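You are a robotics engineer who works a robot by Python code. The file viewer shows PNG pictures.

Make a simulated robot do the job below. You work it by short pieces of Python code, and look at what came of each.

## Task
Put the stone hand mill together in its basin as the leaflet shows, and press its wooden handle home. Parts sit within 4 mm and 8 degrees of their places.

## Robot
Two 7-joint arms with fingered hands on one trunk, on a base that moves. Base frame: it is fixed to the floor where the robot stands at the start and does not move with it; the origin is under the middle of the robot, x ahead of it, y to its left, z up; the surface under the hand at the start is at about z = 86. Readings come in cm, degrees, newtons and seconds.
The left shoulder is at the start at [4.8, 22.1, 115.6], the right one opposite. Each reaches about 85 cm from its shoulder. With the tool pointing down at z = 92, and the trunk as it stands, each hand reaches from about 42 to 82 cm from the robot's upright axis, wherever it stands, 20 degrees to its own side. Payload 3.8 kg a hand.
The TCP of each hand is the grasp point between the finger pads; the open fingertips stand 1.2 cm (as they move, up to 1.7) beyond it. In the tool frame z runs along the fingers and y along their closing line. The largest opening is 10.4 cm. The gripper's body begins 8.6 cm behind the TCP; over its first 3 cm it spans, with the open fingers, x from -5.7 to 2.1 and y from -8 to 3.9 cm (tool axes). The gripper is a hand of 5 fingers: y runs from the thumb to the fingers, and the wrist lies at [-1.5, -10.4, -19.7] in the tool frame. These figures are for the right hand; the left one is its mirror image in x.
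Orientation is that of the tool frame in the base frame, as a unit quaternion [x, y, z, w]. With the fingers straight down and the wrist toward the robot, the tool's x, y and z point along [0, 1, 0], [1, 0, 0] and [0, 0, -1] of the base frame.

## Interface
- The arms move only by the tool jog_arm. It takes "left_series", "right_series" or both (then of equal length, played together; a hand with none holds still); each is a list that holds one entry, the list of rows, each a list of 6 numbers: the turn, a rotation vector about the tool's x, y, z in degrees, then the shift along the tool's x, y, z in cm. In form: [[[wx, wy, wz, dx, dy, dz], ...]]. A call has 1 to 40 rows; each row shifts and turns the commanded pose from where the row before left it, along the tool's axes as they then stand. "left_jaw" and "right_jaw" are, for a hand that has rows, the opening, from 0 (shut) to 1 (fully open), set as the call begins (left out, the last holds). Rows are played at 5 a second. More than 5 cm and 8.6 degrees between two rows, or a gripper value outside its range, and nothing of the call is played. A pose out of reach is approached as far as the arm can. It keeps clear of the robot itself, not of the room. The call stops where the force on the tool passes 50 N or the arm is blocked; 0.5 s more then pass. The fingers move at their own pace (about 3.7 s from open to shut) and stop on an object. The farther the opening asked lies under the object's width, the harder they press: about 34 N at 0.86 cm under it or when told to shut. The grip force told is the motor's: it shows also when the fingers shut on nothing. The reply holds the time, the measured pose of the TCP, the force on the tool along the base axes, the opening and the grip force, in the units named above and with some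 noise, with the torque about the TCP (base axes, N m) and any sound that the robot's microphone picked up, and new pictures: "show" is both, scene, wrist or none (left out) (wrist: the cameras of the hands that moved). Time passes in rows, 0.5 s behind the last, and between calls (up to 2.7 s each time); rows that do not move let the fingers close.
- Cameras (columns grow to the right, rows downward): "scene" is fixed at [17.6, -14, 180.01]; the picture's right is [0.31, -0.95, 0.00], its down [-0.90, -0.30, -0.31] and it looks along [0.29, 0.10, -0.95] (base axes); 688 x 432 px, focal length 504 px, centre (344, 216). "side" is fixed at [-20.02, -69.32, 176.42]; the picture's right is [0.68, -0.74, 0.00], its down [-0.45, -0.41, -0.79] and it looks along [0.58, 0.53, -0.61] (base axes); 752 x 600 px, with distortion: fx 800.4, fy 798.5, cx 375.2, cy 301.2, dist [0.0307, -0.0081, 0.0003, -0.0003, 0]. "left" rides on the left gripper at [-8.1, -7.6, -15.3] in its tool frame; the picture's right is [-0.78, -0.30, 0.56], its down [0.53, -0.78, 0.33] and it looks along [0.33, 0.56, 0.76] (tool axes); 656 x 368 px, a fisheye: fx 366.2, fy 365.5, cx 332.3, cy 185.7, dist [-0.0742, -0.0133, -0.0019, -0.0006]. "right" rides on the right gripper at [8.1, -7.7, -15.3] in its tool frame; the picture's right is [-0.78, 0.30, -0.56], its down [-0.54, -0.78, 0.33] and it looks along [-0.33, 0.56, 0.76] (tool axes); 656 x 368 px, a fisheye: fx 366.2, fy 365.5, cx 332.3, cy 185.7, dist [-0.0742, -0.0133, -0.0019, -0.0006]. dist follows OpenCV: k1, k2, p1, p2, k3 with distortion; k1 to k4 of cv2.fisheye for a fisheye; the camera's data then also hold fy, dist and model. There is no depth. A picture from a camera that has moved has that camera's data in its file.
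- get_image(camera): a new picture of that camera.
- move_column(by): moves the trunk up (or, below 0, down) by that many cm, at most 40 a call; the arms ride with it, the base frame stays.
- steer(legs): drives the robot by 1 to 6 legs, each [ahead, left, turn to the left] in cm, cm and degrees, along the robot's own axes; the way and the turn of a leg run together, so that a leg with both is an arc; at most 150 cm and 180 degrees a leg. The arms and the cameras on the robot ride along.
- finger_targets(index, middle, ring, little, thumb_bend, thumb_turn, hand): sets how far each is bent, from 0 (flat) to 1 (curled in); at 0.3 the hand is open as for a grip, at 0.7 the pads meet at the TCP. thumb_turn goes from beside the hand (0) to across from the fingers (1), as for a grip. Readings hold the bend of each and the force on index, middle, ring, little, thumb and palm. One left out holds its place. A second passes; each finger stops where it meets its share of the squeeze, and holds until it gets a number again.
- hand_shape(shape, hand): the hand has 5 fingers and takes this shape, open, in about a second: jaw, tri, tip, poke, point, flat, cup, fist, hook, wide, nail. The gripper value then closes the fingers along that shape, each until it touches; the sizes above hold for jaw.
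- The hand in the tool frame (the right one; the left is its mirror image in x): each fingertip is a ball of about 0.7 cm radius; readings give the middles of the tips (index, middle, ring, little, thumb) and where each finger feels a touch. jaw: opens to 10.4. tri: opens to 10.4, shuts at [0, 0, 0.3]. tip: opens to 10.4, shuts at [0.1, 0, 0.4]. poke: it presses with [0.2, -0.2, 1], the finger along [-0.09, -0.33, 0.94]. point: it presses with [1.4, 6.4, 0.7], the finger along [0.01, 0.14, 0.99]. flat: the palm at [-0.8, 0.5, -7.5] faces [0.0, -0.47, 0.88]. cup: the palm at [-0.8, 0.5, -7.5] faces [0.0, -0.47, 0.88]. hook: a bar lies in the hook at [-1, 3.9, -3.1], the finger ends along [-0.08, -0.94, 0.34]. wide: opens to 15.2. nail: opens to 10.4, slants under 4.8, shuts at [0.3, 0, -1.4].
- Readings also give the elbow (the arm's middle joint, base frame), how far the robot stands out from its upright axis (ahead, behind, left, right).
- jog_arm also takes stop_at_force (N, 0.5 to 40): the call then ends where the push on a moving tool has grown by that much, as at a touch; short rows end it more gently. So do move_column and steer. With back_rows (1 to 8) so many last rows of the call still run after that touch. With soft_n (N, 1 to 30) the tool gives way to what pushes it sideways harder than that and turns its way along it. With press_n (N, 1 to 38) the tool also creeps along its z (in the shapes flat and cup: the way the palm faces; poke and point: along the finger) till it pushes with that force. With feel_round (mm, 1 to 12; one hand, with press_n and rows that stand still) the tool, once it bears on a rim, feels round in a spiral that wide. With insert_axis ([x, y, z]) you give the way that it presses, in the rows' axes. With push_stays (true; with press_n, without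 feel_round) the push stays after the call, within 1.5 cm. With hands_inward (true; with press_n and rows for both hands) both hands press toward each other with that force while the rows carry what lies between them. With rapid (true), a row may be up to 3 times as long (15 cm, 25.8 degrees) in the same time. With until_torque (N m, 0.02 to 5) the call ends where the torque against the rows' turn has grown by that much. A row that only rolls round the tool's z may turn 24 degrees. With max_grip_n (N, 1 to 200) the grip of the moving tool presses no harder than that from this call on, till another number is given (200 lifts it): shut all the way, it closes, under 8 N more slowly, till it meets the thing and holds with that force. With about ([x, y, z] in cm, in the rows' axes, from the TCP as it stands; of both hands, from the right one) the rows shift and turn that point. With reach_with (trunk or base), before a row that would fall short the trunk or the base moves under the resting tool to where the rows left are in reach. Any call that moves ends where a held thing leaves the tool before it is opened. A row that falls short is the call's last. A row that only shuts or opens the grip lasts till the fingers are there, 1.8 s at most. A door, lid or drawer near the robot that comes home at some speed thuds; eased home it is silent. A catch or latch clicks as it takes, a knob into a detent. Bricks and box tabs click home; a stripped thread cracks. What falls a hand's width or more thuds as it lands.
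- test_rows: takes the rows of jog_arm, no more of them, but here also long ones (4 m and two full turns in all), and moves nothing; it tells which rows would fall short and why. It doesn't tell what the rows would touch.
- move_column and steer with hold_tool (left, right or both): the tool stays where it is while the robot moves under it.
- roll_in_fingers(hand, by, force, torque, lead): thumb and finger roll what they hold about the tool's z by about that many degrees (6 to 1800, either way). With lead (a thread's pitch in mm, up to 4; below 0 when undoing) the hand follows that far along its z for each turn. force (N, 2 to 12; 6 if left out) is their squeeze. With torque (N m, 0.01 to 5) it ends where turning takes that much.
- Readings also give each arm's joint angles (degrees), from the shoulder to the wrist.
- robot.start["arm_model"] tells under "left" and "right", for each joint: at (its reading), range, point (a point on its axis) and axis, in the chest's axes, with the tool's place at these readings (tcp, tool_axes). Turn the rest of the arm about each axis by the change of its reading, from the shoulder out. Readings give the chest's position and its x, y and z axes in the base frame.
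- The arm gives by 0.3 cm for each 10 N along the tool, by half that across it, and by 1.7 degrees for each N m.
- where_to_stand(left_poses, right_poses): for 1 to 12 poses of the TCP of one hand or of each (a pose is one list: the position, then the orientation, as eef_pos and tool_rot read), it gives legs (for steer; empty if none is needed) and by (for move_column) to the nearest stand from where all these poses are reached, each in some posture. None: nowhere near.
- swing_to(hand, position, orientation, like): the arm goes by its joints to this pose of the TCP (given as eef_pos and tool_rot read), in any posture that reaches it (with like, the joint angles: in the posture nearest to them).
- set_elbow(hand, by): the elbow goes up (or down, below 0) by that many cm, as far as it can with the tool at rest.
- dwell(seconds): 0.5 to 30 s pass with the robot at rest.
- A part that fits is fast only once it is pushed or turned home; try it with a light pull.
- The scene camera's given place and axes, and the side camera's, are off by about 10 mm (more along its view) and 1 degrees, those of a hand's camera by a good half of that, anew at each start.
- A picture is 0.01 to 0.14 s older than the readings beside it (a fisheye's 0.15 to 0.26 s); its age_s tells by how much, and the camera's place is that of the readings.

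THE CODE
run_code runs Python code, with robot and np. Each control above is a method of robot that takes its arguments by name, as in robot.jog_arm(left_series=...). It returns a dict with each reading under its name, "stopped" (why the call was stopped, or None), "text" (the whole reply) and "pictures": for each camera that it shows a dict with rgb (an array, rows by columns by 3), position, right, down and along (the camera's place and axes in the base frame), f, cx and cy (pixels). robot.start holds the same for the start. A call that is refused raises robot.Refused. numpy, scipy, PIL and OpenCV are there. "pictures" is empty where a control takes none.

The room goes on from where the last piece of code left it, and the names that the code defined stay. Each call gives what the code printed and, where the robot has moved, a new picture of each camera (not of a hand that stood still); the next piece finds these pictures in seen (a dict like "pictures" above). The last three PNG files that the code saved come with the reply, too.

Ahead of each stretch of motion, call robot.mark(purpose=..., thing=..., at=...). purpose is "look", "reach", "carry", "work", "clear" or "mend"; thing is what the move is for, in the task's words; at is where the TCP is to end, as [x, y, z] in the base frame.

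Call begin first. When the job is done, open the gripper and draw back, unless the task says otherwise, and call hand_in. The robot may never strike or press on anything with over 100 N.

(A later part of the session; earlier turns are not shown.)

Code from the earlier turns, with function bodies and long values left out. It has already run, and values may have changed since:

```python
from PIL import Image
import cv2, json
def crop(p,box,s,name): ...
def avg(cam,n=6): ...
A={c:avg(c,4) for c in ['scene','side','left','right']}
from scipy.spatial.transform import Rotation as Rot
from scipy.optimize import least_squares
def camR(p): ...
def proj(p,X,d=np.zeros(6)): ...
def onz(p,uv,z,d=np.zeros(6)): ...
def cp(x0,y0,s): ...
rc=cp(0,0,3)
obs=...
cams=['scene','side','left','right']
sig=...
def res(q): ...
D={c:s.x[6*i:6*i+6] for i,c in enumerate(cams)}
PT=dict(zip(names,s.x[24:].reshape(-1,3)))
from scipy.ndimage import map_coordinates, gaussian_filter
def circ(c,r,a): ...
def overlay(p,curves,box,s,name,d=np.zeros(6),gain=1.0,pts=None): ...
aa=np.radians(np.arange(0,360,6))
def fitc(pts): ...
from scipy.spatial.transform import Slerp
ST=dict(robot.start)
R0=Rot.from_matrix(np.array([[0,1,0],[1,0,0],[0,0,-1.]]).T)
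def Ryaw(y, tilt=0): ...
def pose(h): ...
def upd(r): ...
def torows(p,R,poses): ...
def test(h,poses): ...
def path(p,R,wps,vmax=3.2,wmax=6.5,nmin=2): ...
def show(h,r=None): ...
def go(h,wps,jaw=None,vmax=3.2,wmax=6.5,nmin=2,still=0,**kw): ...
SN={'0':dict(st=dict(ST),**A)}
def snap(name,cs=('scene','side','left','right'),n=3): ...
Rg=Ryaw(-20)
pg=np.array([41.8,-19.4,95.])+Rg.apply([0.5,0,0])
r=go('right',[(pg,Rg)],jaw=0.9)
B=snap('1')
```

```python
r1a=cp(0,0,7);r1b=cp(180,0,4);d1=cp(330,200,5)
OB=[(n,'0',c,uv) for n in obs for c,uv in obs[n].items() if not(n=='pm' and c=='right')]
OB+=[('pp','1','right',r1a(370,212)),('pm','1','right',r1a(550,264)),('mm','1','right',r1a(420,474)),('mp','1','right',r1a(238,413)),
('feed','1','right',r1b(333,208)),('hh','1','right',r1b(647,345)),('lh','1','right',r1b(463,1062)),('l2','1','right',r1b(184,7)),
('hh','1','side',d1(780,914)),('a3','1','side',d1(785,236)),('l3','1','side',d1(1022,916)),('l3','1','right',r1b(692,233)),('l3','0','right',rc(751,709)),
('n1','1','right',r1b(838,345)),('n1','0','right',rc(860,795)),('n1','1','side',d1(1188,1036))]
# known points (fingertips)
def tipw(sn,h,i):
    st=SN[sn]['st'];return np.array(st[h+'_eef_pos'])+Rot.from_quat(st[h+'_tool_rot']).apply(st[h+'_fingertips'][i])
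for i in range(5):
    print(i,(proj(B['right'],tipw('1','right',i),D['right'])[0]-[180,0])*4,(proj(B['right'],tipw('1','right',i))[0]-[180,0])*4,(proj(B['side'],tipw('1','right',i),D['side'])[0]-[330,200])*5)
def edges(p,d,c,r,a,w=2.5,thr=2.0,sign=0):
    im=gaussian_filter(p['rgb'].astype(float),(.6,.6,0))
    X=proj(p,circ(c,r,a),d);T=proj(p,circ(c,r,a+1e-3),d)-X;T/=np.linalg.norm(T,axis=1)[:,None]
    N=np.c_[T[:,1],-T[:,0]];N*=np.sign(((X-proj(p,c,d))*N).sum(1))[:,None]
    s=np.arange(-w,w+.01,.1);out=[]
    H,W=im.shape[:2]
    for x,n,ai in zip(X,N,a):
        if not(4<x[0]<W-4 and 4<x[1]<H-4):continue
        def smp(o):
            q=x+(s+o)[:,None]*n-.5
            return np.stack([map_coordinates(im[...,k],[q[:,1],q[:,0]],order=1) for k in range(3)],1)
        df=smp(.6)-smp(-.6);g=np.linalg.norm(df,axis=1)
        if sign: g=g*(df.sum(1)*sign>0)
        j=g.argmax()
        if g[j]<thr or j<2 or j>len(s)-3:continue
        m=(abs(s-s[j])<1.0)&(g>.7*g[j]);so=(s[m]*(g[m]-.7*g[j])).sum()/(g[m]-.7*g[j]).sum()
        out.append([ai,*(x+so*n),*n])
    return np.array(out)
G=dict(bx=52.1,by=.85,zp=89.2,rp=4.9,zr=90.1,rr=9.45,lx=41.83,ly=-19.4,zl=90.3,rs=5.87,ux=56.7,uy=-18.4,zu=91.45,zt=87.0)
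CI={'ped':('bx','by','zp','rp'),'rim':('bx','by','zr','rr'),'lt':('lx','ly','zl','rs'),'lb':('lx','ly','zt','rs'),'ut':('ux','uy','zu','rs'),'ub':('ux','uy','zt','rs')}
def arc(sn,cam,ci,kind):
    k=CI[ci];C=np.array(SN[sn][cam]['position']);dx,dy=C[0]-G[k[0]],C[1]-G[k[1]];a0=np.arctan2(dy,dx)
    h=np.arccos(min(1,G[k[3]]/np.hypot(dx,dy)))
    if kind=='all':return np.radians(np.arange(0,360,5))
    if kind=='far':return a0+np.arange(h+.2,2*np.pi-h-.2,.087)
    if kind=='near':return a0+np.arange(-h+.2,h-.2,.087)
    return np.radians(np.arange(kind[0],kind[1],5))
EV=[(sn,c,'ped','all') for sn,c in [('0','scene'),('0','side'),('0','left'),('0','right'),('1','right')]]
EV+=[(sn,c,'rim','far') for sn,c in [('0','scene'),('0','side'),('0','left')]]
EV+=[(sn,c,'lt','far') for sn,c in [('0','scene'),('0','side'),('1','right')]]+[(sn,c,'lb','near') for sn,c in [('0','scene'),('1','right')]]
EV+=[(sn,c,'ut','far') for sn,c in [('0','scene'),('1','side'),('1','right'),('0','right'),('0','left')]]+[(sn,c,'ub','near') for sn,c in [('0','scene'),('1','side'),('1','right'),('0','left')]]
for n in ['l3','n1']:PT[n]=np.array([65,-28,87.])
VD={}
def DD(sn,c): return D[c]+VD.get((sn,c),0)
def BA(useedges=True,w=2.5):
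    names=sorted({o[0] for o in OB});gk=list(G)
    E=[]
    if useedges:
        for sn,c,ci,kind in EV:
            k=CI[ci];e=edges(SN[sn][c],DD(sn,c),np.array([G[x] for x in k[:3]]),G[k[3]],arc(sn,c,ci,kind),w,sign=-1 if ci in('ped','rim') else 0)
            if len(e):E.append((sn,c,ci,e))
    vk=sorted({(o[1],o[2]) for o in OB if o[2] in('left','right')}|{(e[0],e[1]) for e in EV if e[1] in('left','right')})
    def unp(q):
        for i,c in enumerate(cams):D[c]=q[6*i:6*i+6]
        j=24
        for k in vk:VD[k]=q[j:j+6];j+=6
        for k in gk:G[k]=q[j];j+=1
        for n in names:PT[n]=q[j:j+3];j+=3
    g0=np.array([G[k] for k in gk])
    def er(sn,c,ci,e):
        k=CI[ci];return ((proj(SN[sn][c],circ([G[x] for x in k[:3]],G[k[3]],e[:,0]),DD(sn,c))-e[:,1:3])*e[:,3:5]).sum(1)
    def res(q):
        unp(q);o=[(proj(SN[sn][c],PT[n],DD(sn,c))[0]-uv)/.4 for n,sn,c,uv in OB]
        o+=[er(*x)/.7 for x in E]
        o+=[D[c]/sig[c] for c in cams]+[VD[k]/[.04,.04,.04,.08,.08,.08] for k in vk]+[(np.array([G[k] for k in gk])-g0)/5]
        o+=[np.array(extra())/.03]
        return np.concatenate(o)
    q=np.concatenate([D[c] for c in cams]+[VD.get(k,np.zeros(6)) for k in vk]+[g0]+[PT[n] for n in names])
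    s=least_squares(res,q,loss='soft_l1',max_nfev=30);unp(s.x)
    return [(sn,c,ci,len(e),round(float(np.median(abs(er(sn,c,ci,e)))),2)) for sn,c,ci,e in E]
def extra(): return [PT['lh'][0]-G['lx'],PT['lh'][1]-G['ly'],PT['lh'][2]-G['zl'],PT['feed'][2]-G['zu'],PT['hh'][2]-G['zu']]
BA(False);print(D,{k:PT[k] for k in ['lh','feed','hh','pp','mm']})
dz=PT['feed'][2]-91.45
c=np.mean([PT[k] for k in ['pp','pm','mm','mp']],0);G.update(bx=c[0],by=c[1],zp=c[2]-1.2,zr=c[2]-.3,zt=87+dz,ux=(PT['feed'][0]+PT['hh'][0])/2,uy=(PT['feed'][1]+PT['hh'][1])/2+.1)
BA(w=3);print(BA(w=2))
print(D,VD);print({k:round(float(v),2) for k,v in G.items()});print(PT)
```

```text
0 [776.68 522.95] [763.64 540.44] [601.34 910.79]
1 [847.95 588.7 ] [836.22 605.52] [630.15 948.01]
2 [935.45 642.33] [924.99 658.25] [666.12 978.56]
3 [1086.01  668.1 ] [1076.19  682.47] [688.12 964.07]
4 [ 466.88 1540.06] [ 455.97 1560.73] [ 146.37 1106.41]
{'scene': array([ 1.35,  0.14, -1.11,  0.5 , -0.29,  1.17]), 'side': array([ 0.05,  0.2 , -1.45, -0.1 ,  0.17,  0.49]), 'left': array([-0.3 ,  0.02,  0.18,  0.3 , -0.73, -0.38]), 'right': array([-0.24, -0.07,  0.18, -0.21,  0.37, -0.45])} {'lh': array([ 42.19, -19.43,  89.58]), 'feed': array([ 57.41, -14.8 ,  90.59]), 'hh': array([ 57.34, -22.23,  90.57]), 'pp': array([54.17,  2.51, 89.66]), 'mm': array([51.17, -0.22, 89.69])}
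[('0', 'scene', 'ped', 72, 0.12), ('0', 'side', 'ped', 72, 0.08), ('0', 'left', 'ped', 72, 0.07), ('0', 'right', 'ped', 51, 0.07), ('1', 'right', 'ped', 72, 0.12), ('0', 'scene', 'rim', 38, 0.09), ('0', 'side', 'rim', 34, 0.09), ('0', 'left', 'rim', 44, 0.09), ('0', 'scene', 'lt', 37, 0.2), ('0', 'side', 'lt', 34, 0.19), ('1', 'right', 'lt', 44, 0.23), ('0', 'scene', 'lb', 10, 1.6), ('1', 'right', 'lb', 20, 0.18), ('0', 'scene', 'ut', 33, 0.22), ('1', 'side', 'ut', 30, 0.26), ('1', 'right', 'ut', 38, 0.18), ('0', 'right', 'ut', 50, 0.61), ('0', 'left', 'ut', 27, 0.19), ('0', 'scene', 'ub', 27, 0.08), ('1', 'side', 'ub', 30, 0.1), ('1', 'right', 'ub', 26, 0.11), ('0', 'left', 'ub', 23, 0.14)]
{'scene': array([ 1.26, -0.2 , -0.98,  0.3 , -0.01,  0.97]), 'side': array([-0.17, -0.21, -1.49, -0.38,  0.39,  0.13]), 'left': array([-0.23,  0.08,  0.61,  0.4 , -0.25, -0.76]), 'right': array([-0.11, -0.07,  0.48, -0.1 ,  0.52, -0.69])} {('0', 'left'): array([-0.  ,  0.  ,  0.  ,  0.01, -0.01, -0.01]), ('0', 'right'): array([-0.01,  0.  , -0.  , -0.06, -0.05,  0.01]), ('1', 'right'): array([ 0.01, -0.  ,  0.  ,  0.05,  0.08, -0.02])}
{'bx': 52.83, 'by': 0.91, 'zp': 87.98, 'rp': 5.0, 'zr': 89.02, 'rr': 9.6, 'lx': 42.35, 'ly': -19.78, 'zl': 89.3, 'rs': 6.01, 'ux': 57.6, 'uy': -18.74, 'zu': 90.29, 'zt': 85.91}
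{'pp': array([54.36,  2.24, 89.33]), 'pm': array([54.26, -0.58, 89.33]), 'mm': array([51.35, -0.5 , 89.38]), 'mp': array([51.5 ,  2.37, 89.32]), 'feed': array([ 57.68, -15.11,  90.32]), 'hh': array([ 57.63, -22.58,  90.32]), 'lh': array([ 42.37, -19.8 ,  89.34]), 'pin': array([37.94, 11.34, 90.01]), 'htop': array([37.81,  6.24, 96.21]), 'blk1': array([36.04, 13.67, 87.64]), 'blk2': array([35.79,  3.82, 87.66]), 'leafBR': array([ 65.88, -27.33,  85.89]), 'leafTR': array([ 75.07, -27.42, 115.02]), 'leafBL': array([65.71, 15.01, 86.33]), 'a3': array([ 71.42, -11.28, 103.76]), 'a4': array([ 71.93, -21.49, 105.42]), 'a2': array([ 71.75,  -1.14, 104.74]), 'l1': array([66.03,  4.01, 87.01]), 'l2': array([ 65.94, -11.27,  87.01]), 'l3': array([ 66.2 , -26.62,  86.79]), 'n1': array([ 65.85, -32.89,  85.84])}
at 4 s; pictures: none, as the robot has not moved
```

```python
def rect(sn,c,ctr,half,res=0.02):
    g=np.arange(-half,half,res)+res/2
    X=np.stack([ctr[0]-g[:,None]+0*g[None,:],ctr[1]-g[None,:]+0*g[:,None],np.full((len(g),len(g)),ctr[2])],-1).reshape(-1,3)
    uv=(proj(SN[sn][c],X,DD(sn,c))-.5).astype(np.float32).reshape(len(g),len(g),2)
    return cv2.remap(SN[sn][c]['rgb'],uv[...,0],uv[...,1],cv2.INTER_CUBIC)
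def groove(sn,c,ctr,rs=(2.2,2.6,3,3.5,3.7,4,4.5,5,5.3),rng=(0,360)):
    a=np.radians(np.arange(rng[0],rng[1],.25));im=SN[sn][c]['rgb'].astype(float).mean(2);o=[]
    for r in rs:
        uv=proj(SN[sn][c],circ(ctr,r,a),DD(sn,c))-.5;v=map_coordinates(im,[uv[:,1],uv[:,0]],order=1)
        o.append(np.degrees(np.angle((-(v-v.mean())*np.exp(24j*a)).sum()))/24)
    return np.array(o)
cl=np.array([G['lx'],G['ly'],G['zl']])
print(groove('1','right',cl));print(groove('0','scene',cl))
for a_,b_ in [((438,730),(428,960)),((126,1053),(368,1089)),((496,1401),(496,1163)),((734,1056),(550,1033))]:
    o=onz(B['right'],r1b(*a_),G['zl'],DD('1','right'))-cl;i=onz(B['right'],r1b(*b_),G['zl'],DD('1','right'))-cl
    f=lambda v:(round(np.hypot(*v[:2]),2),round(np.degrees(np.arctan2(v[1],v[0])),1))
    print('outer',f(o),'inner',f(i),'mid',f((o+i)/2),'dir',f(o-i))
cb=np.array([G['bx'],G['by'],89.35])
ims=[rect(sn,c,cb,3,.015) for sn,c in [('0','left'),('1','right'),('0','scene')]]
Image.fromarray(np.clip(np.hstack(ims)*1.6,0,255).astype(np.uint8)).save('a.png')
for a_,b_ in [('mp','pp'),('mm','pm'),('pm','pp'),('mm','mp')]:
    v=PT[b_]-PT[a_];print(np.degrees(np.arctan2(v[1],v[0])),np.linalg.norm(v))
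# rectify leaflet
LP=np.array([PT[k] for k in ['l1','l2','l3','a2','a3','a4','leafTR']]);m=LP.mean(0);n=np.linalg.svd(LP-m)[2][2]
ex=np.cross(n,[0,0,1]);ex/=np.linalg.norm(ex);ex*=-np.sign(ex[1]);ey=np.cross(n,ex);ey*=-np.sign(ey[2])
def leaf(sn,c,ctr,hw,hh,res):
    gx=np.arange(-hw,hw,res);gy=np.arange(-hh,hh,res)
    X=(ctr+gx[None,:,None]*ex+gy[:,None,None]*ey)
    uv=(proj(SN[sn][c],X.reshape(-1,3),DD(sn,c))-.5).astype(np.float32).reshape(len(gy),len(gx),2)
    return cv2.remap(SN[sn][c]['rgb'],uv[...,0],uv[...,1],cv2.INTER_CUBIC)
ctr=PT['a3']-5*ex+3.5*ey
Image.fromarray(np.clip(leaf('1','scene',ctr,22,16,.03)*1.4,0,255).astype(np.uint8)).save('b.png')
Image.fromarray(np.clip(leaf('0','right',PT['a3'],6,6,.012)*1.8,0,255).astype(np.uint8)).save('c.png')
```

```text
[ 4.65  1.7  -0.24 -2.48 -2.83 -3.73 -4.98 -5.85 -6.13]
[ 4.56  1.86 -0.15 -2.33 -2.68 -3.7  -4.85 -5.79 -6.12]
outer (np.float64(5.76), np.float64(7.5)) inner (np.float64(1.76), np.float64(21.7)) mid (np.float64(3.74), np.float64(10.8)) dir (np.float64(4.08), np.float64(1.5))
outer (np.float64(5.61), np.float64(98.0)) inner (np.float64(1.71), np.float64(112.7)) mid (np.float64(3.64), np.float64(101.4)) dir (np.float64(3.98), np.float64(91.7))
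outer (np.float64(5.66), np.float64(-170.6)) inner (np.float64(1.76), np.float64(-153.5)) mid (np.float64(3.68), np.float64(-166.6)) dir (np.float64(4.01), np.float64(-178.0))
outer (np.float64(5.83), np.float64(-81.0)) inner (np.float64(1.91), np.float64(-65.8)) mid (np.float64(3.84), np.float64(-77.3)) dir (np.float64(4.02), np.float64(-88.2))
-2.700340715860722 2.862232014688256
-1.7063341226250037 2.902570375031446
87.9706285264305 2.8241442745814154
87.16857191145928 2.874887268498321
at 4 s; pictures: a.png, b.png, c.png
```

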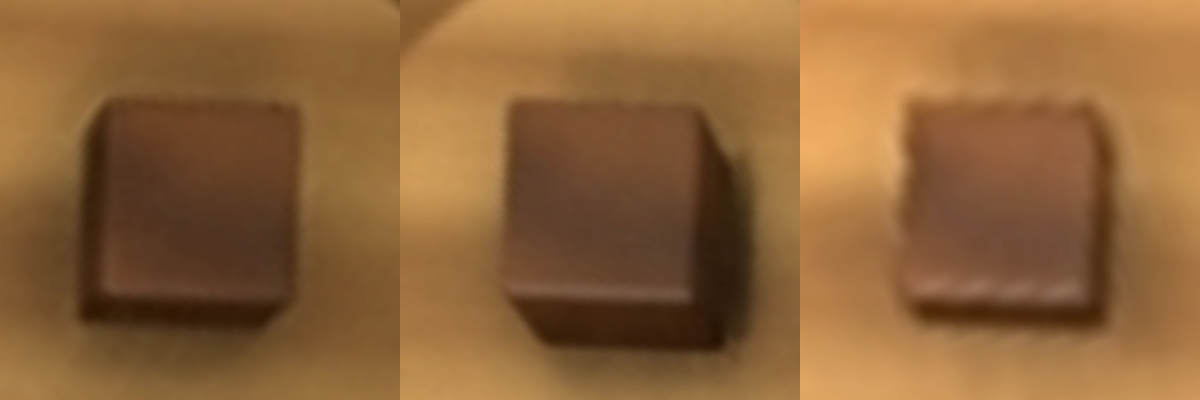

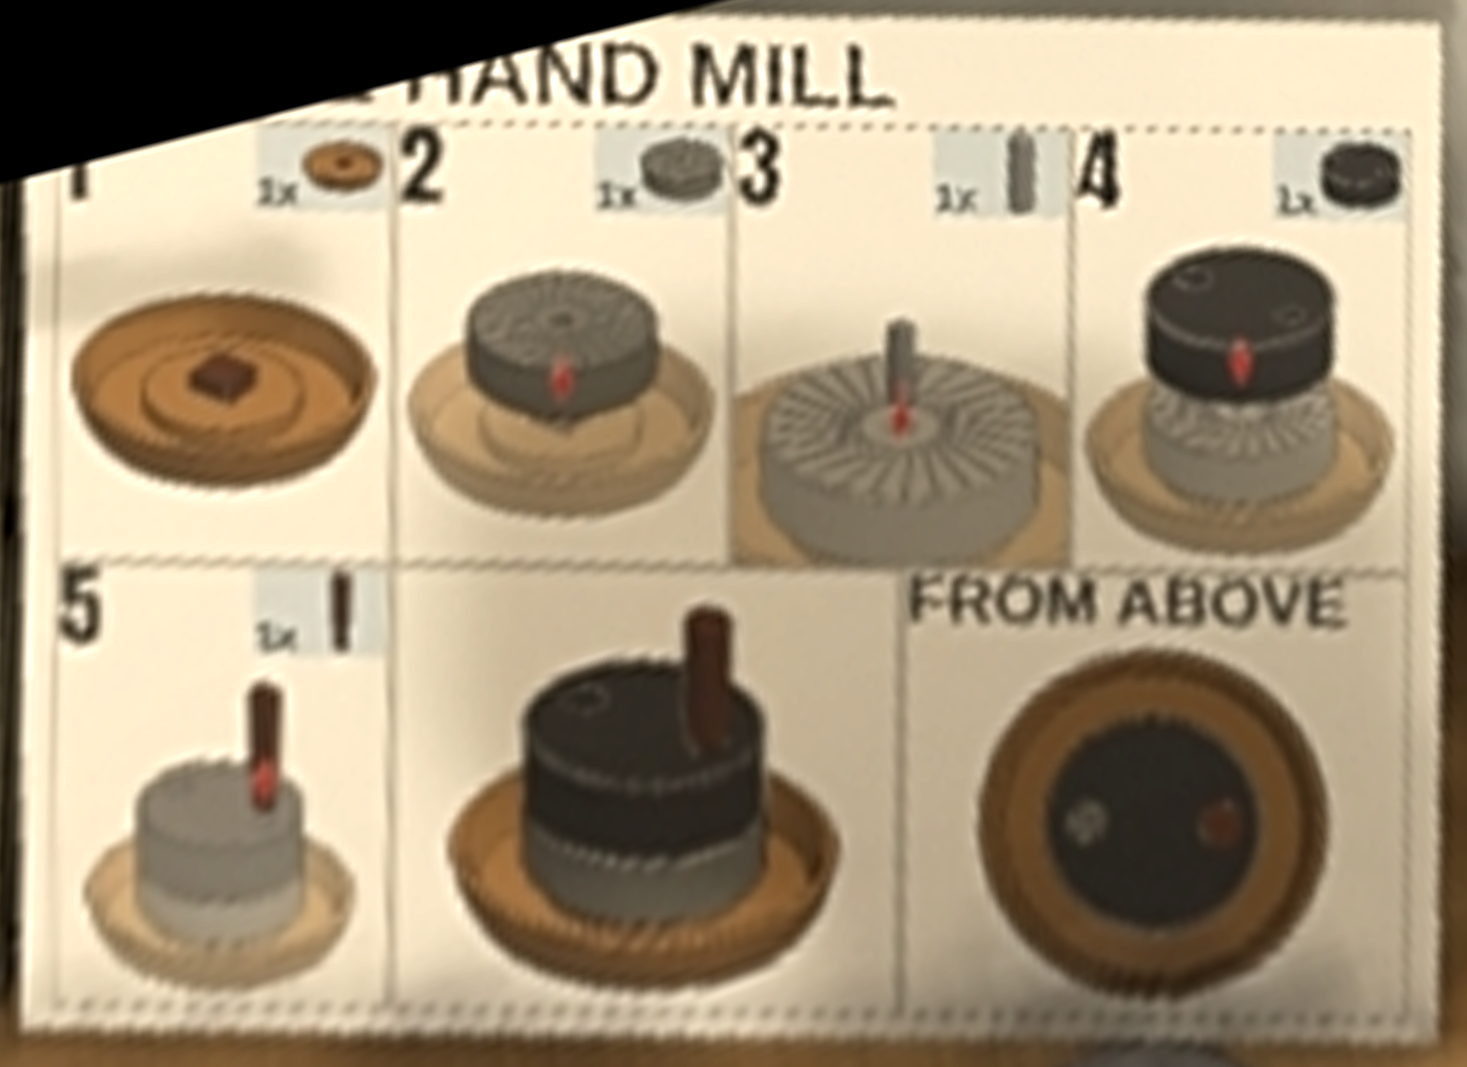

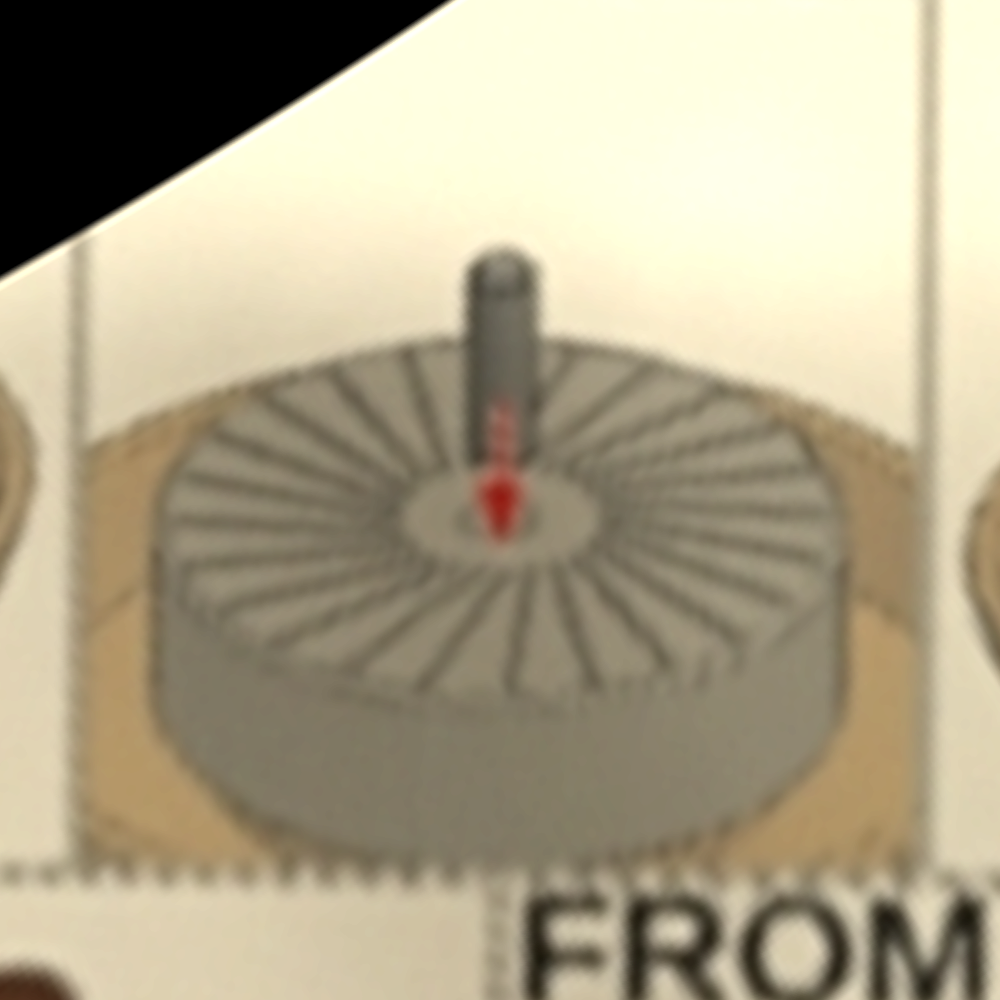

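```python
def tpose(sn,h):
    st=SN[sn]['st'];return np.array(st[h+'_eef_pos']),Rot.from_quat(st[h+'_tool_rot'])
def toolplane(sn,c,h,x=0,yr=(-11,11),zr=(-10,3),res=.02,gain=2):
    p,R=tpose(sn,h);gy=np.arange(*yr,res);gz=np.arange(*zr,res)
    X=np.stack([np.full((len(gz),len(gy)),x),gy[None,:]+0*gz[:,None],gz[:,None]+0*gy[None,:]],-1).reshape(-1,3)
    uv=(proj(SN[sn][c],p+R.apply(X),DD(sn,c))-.5).astype(np.float32).reshape(len(gz),len(gy),2)
    im=np.clip(cv2.remap(SN[sn][c]['rgb'],uv[...,0],uv[...,1],cv2.INTER_CUBIC)*float(gain),0,255).astype(np.uint8)
    for y in range(yr[0],yr[1]):
        for z in range(zr[0],zr[1]): cv2.circle(im,(int((y-yr[0])/res),int((z-zr[0])/res)),2,(255,0,0) if y==0 or z==0 else (0,255,0),-1)
    return im
Image.fromarray(np.vstack([toolplane('1','side','right'),toolplane('1','right','right')])).save('a.png')
Image.fromarray(np.vstack([toolplane('0','side','left'),toolplane('0','right','right')])).save('b.png')
```

```text
at 4 s; pictures: a.png, b.png
```

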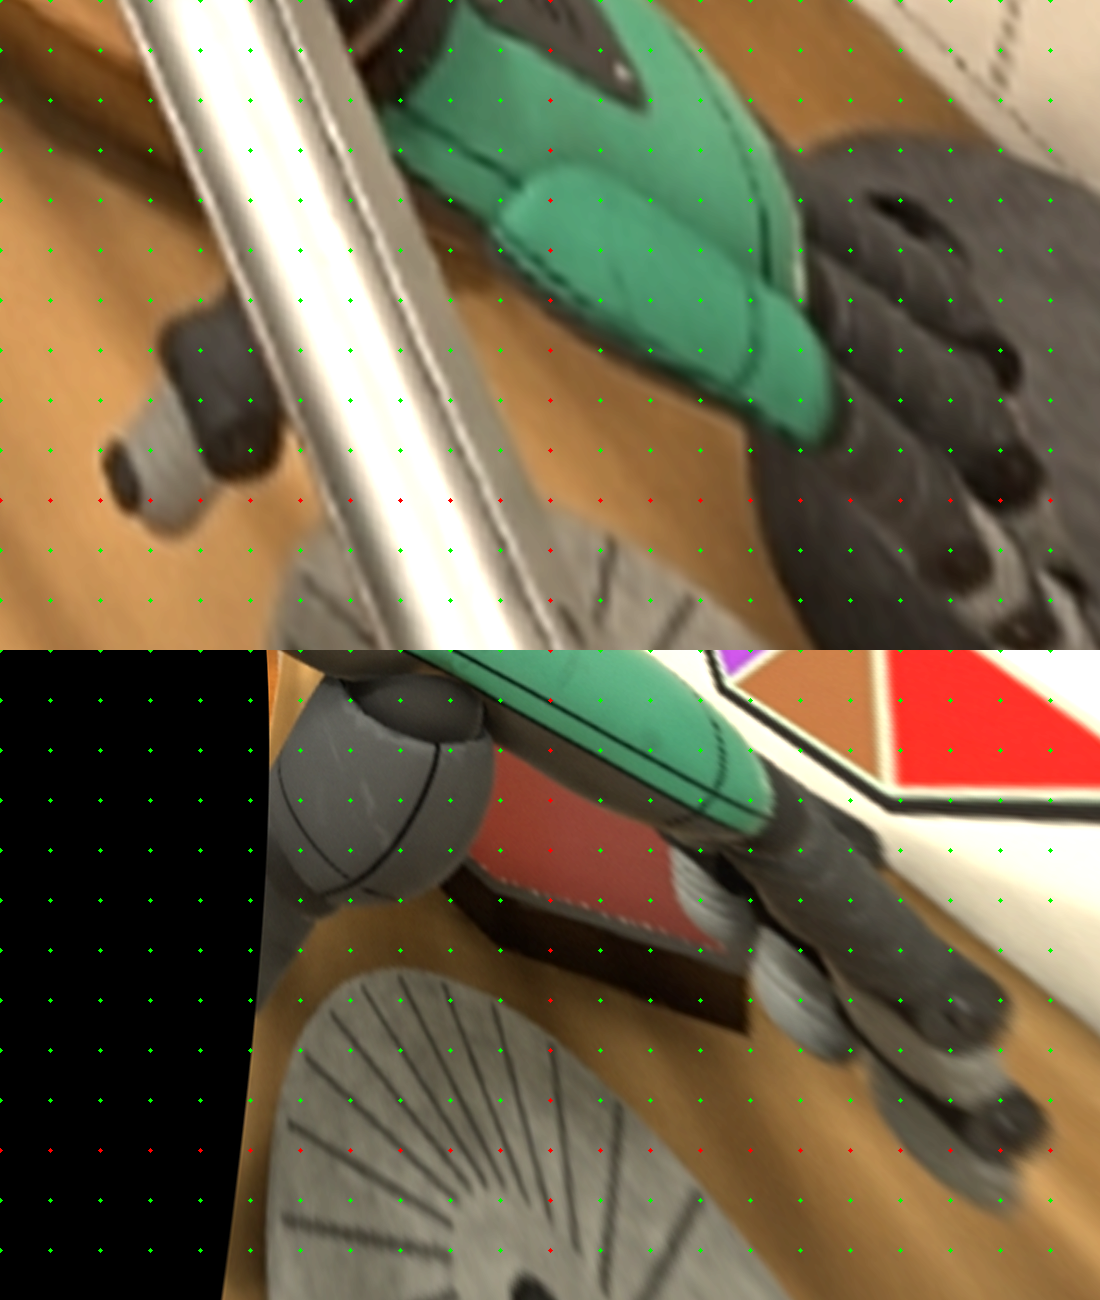

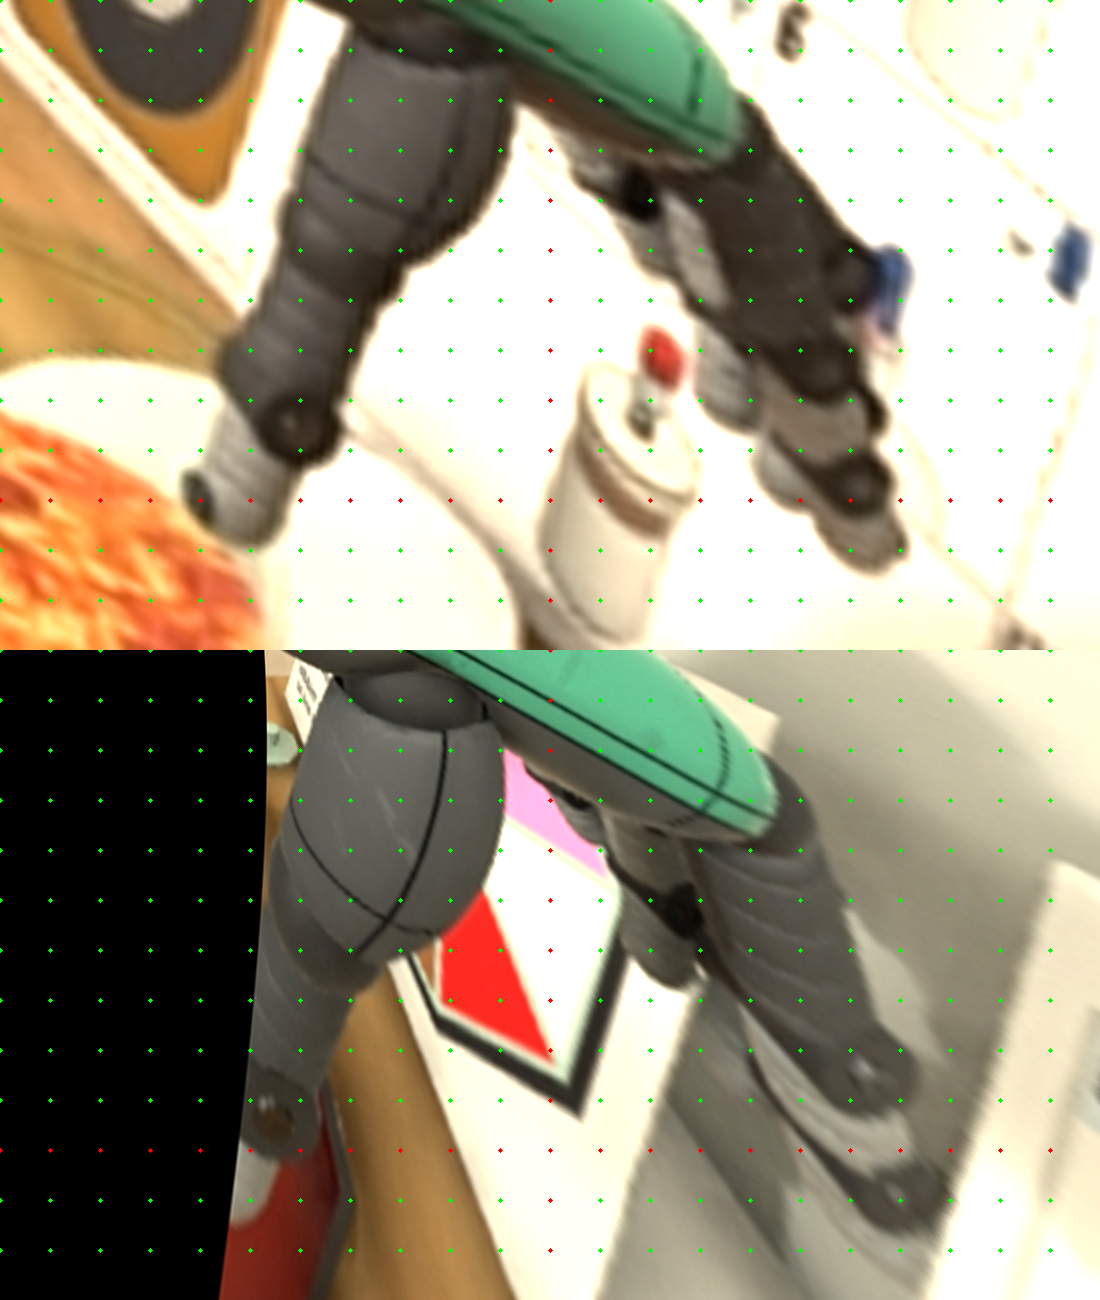

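```python
pg=np.array([G['lx'],G['ly'],87.45])+Rg.apply([0.5,-0.15,0])
robot.mark(purpose='reach',thing='lower stone',at=[float(x) for x in pg])
r=go('right',[([pg[0],pg[1],91.5],Rg),(pg,Rg)],vmax=1.2,stop_at_force=6)
if r['stopped'] is None:
    r=upd(robot.jog_arm(right_series=[[[0.]*6]*6],right_jaw=0.66));show('right')
print(r['text'])
B=snap('2',('right','side'))
crop(B['right'],(0,0,656,368),2,'a.png')
```

```text
right t 7.2 pos [ 42.42 -19.26  87.35] rot [  0.25  -0.04 -20.04] F [-0.3, -0.3, 0.2] T [-0.02, -0.03, -0.02] w 13.65 g 0.0 ff [0.0, 0.1, 0.0, 0.0, 0.0, 0.0] stopped None
right t 9.3 pos [ 42.68 -19.41  87.7 ] rot [  0.28  -0.2  -20.2 ] F [5.4, -2.7, 6.1] T [0.05, 0.0, 0.05] w 11.95 g 17.2 ff [13.9, 4.6, 1.3, 0.0, 14.3, 0.1] stopped None
clock: 9.3
left_eef_pos: [45.47, 20.06, 110.55]
left_tool_rot: [0.707, 0.707, 0.001, 0.0]
left_ft_force: [-0.4, -0.2, 0.5]
left_mean force: [-0.02, -0.06, 0.06]
left_wrist_torque: [-0.02, -0.01, 0.0]
left_width: 10.36
left_grip_force: 0.0
left_shape: jaw
left_bend: [0.3, 0.3, 0.3, 0.3, 0.3, 0.97]
left_finger forces: [0.0, 0.1, 0.1, 0.0, 0.1, 0.0]
left_fingertips: [[-0.6, 5.74, 0.3], [1.07, 5.89, 0.39], [2.74, 6.02, 0.02], [4.29, 5.72, -1.94], [-0.01, -5.91, 0.16]]
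left_joint angles: [69.7, 50.1, -30.1, 125.9, 60.6, -110.9, 49.5]
left_elbow: [23.31, 43.75, 108.69]
right_eef_pos: [42.68, -19.41, 87.7]
right_tool_rot: [0.82, 0.572, 0.003, 0.0]
right_ft_force: [5.4, -2.7, 6.1]
right_mean force: [3.73, -1.58, 3.81]
right_wrist_torque: [0.05, 0.0, 0.05]
right_width: 11.95
right_grip_force: 17.2
right_shape: wide
right_bend: [0.24, 0.26, 0.28, 0.28, 0.14, 0.97]
right_finger forces: [13.9, 4.6, 1.3, 0.0, 14.3, 0.1]
right_fingertips: [[0.57, 6.89, -0.29], [-1.08, 6.68, 0.02], [-2.79, 6.32, -0.09], [-4.26, 5.88, -2.05], [0.02, -6.33, -0.16]]
right_touch: [[0.72, 6.09, -1.89], [-1.01, 6.09, -0.03], [-2.65, 5.73, -1.85], -, [0.09, -5.73, -1.18]]
right_joint angles: [54.1, 61.9, -62.6, 135.7, -149.3, 92.7, -94.4]
right_elbow: [17.33, -46.64, 105.41]
right joints allow a turn about the tool's z of: [280.0, -60.0]
trunk travel left (down, up): [-23.4, 22.3]
robot x, y, heading: [0.06, 0.08, -0.2]
stands out: [53.1, 33.2, 51.4, 53.5]
chest position: [0.82, 0.01, 116.18]
chest axes: [[0.9914, 0.0, -0.1311], [0.0, 1.0, 0.0001], [0.1311, -0.0001, 0.9914]]
at 9 s; pictures: scene, right, side, a.png
```

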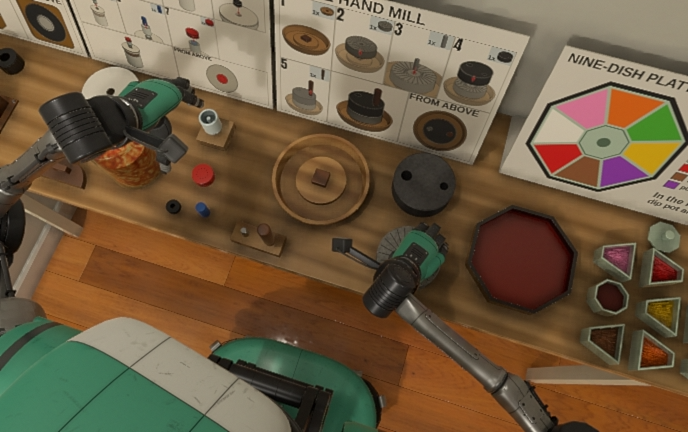

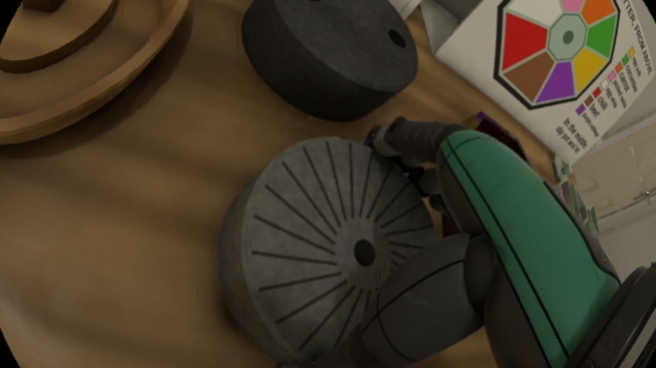

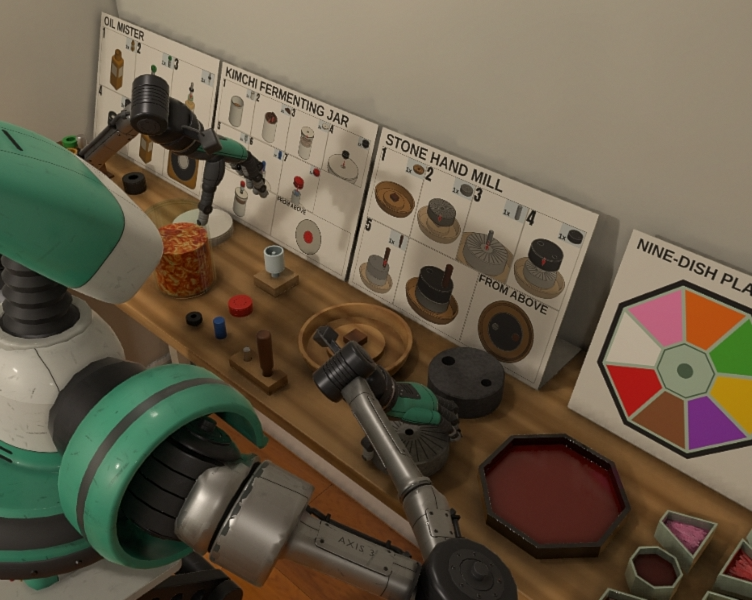

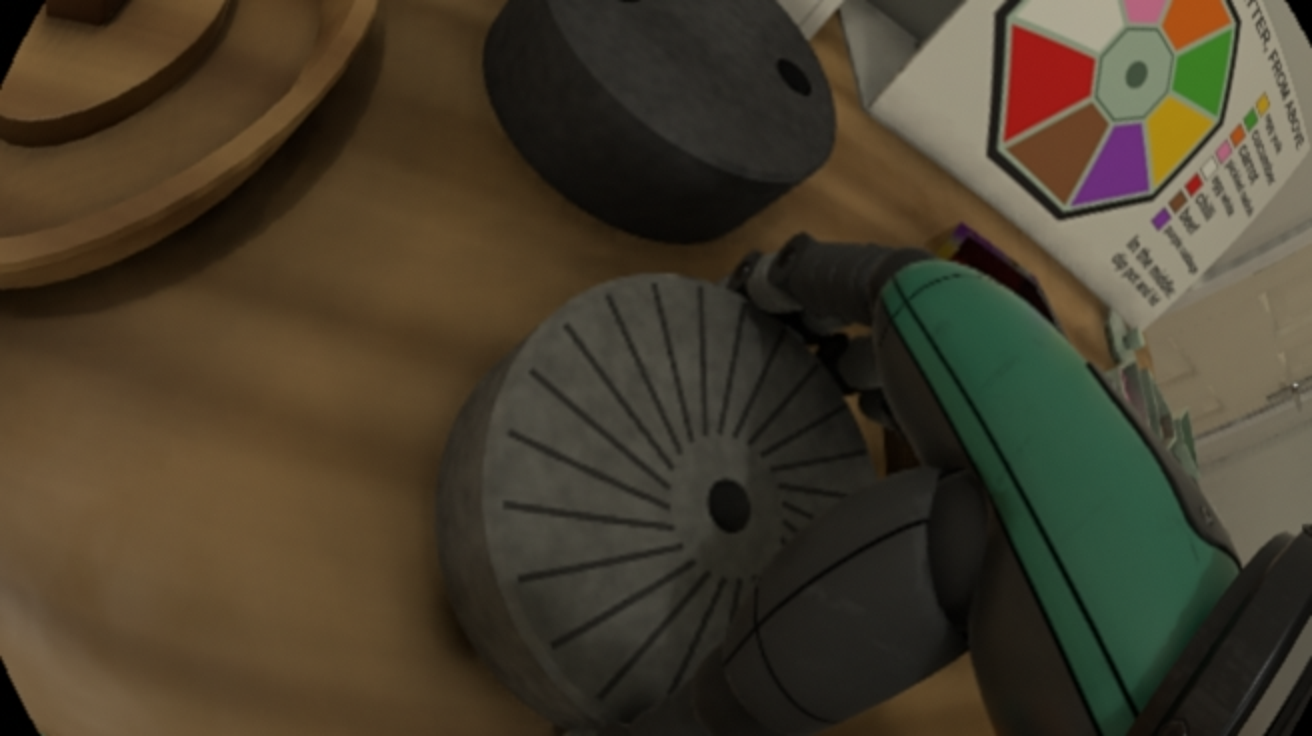

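```python
robot.mark(purpose='carry',thing='lower stone',at=[53.0,1.4,89.8])
p,R=pose('right')
r=go('right',[(p+[0,0,1.6],R)],vmax=.6,still=2)
print(r['right_fingertips'],r['right_touch'],r['right_mean force'])
B=snap('3',('right','side'))
crop(B['right'],(0,0,656,368),2,'a.png')
```

```text
right t 11.0 pos [ 42.47 -19.31  88.51] rot [  0.2    0.28 -20.04] F [0.1, -0.6, -10.6] T [0.02, 0.01, 0.0] w 11.59 g 30.9 ff [21.7, 9.5, 3.5, 0.0, 35.7, 0.0] stopped None
[[0.62, 6.8, -0.25], [-1.08, 6.68, 0.02], [-2.84, 6.11, -0.12], [-4.26, 5.88, -2.05], [0.06, -6.28, 0.0]] [[0.75, 6.15, -1.49], [-0.97, 6.19, 0.0], [-2.61, 5.8, -0.6], None, [0.05, -5.6, -1.27]] [0.16, -0.11, -10.44]
at 11 s; pictures: scene, right, side, a.png
```

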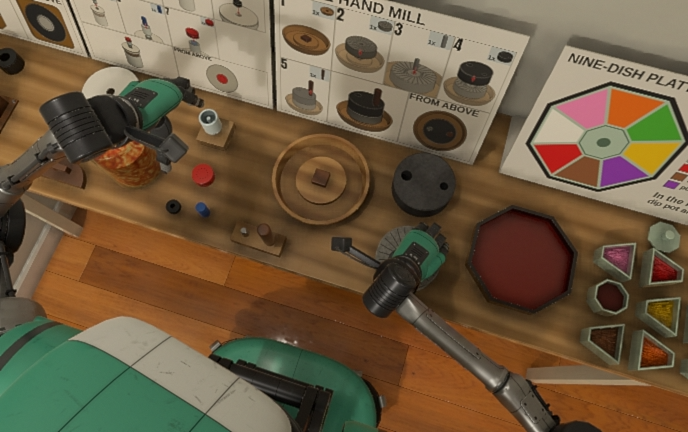

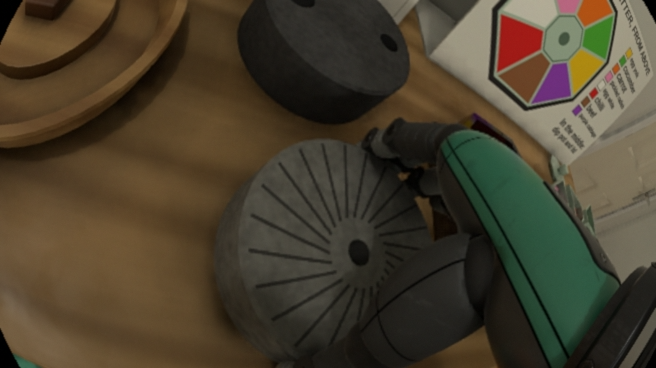

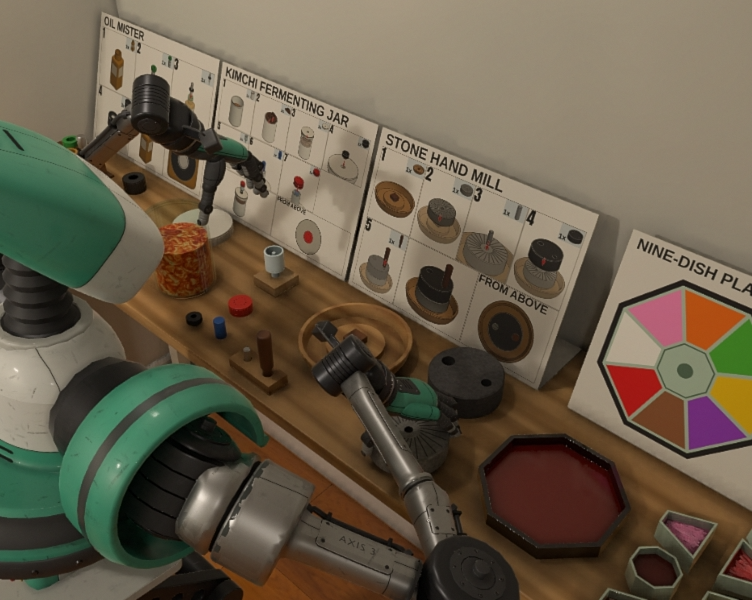

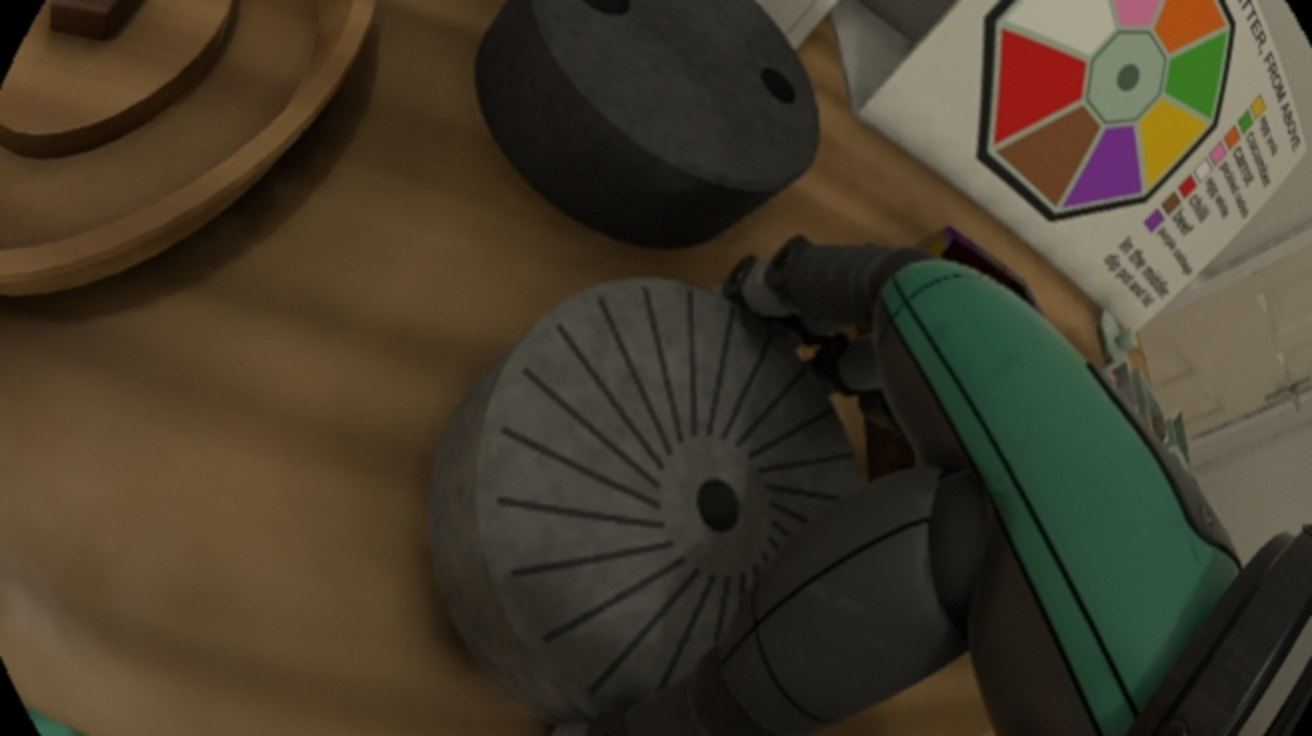

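```python
def curve_edges(p,d,f,t,w=3,mode='edge',thr=2,mask=None):
    # f(t)->3D points ; returns t,uv,normal
    im=gaussian_filter(p['rgb'].astype(float),(.6,.6,0));H,W=im.shape[:2]
    X=proj(p,f(t),d);T=proj(p,f(t+1e-3),d)-X;T/=np.linalg.norm(T,axis=1)[:,None];N=np.c_[T[:,1],-T[:,0]]
    s=np.arange(-w,w+.01,.1);out=[]
    for x,n,ti in zip(X,N,t):
        if not(4<x[0]<W-4 and 4<x[1]<H-4):continue
        if mask is not None and mask[int(x[1]),int(x[0])]:continue
        def smp(o):
            q=x+(s+o)[:,None]*n-.5
            return np.stack([map_coordinates(im[...,k],[q[:,1],q[:,0]],order=1) for k in range(3)],1)
        g=np.linalg.norm(smp(.6)-smp(-.6),axis=1) if mode=='edge' else (np.minimum(smp(2),smp(-2))-smp(0)).mean(1)
        j=g.argmax()
        if g[j]<thr or j<2 or j>len(s)-3:continue
        m=(abs(s-s[j])<1.0)&(g>.7*g[j]);so=(s[m]*(g[m]-.7*g[j])).sum()/(g[m]-.7*g[j]).sum()
        out.append([ti,*(x+so*n),*n])
    return np.array(out).reshape(-1,5)
def gro(k,off=0.645):
    a=np.radians(15*k);u=np.array([np.cos(a),np.sin(a),0]);v=np.array([-u[1],u[0],0])
    return lambda t:t[:,None]*u+off*v
def cir(c,r): return lambda t:circ(np.array(c,float),r,t)
def polymask(pts):
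    m=np.zeros((368,656),np.uint8);cv2.fillPoly(m,[np.array(pts,np.int32)],1);return m
HM=polymask([(275,368),(300,345),(355,320),(378,280),(420,238),(425,200),(395,185),(358,150),(360,110),(656,100),(656,368)])
def fitpose(sn,c,model,p0,Rw,mask=None,ws=(5,3,2),prior=None):
    p=SN[sn][c];d=DD(sn,c);q=np.r_[p0,0,0,0.]
    def T(q,X):return (Rot.from_rotvec(q[3:])*Rw).apply(X)+q[:3]
    for w in ws:
        E=[(f,curve_edges(p,d,lambda t:T(q,f(t)),t,w,mode,mask=mask)) for f,t,mode in model]
        E=[e for e in E if len(e[1])]
        Xl=np.vstack([f(e[:,0]) for f,e in E]);Ee=np.vstack([e for f,e in E])
        rs=lambda q:np.r_[((proj(p,T(q,Xl),d)-Ee[:,1:3])*Ee[:,3:5]).sum(1)/.3,prior(q) if prior else []]
        q=least_squares(rs,q,loss='cauchy' if w<3.5 else 'soft_l1').x
    return q[:3],Rot.from_rotvec(q[3:])*Rw,float(np.median(abs(rs(q)))*.3),Ee
MG=[(gro(k),np.arange(2.1,5.5,.3),'line') for k in range(24)]+[(cir([0,0,0],.68),np.radians(np.arange(0,360,20)),'edge')]
eul=lambda R:R.as_euler('xyz',degrees=True)
p1,R1,e,_=fitpose('1','right',MG,cl,Rot.from_euler('z',1.75,degrees=True),HM,(2,2));print(p1,eul(R1),e)
LS={}
for sn,uv in [('2',(364.5,253)),('3',(359,252.5))]:
    p0=onz(SN[sn]['right'],np.array(uv),89.3 if sn=='2' else 90.0,DD(sn,'right'))
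    p2,R2,e,Ee=fitpose(sn,'right',MG,p0,R1,HM);tp,tR=tpose(sn,'right')
    LS[sn]=(tR.inv().apply(p2-tp),tR.inv()*R2)
    print(sn,p2,eul(R2),e,'in tool',LS[sn][0])
overlay(SN['3']['right'],[R2.apply(circ([0,0,0],6,aa))+p2,R2.apply(circ([0,0,-3.4],6,aa))+p2]+[circ([G[x] for x in k[:3]],G[k[3]],aa) for n,k in CI.items() if n[0]!='l'],(0,0,470,368),3,'a.png',DD('3','right'),1.8,Ee[:,1:3])
```

```text
[ 42.16 -19.28  90.39] [ 0.24 -0.02  1.62] 0.1102470720130163
2 [ 42.28 -19.39  90.13] [ 0.3  -0.29  1.94] 0.10658374576771079 in tool [-0.11 -0.38 -2.44]
3 [ 42.1  -19.35  90.86] [1.3  1.17 1.45] 0.09441641413580924 in tool [-0.15 -0.35 -2.35]
at 11 s; pictures: a.png
```

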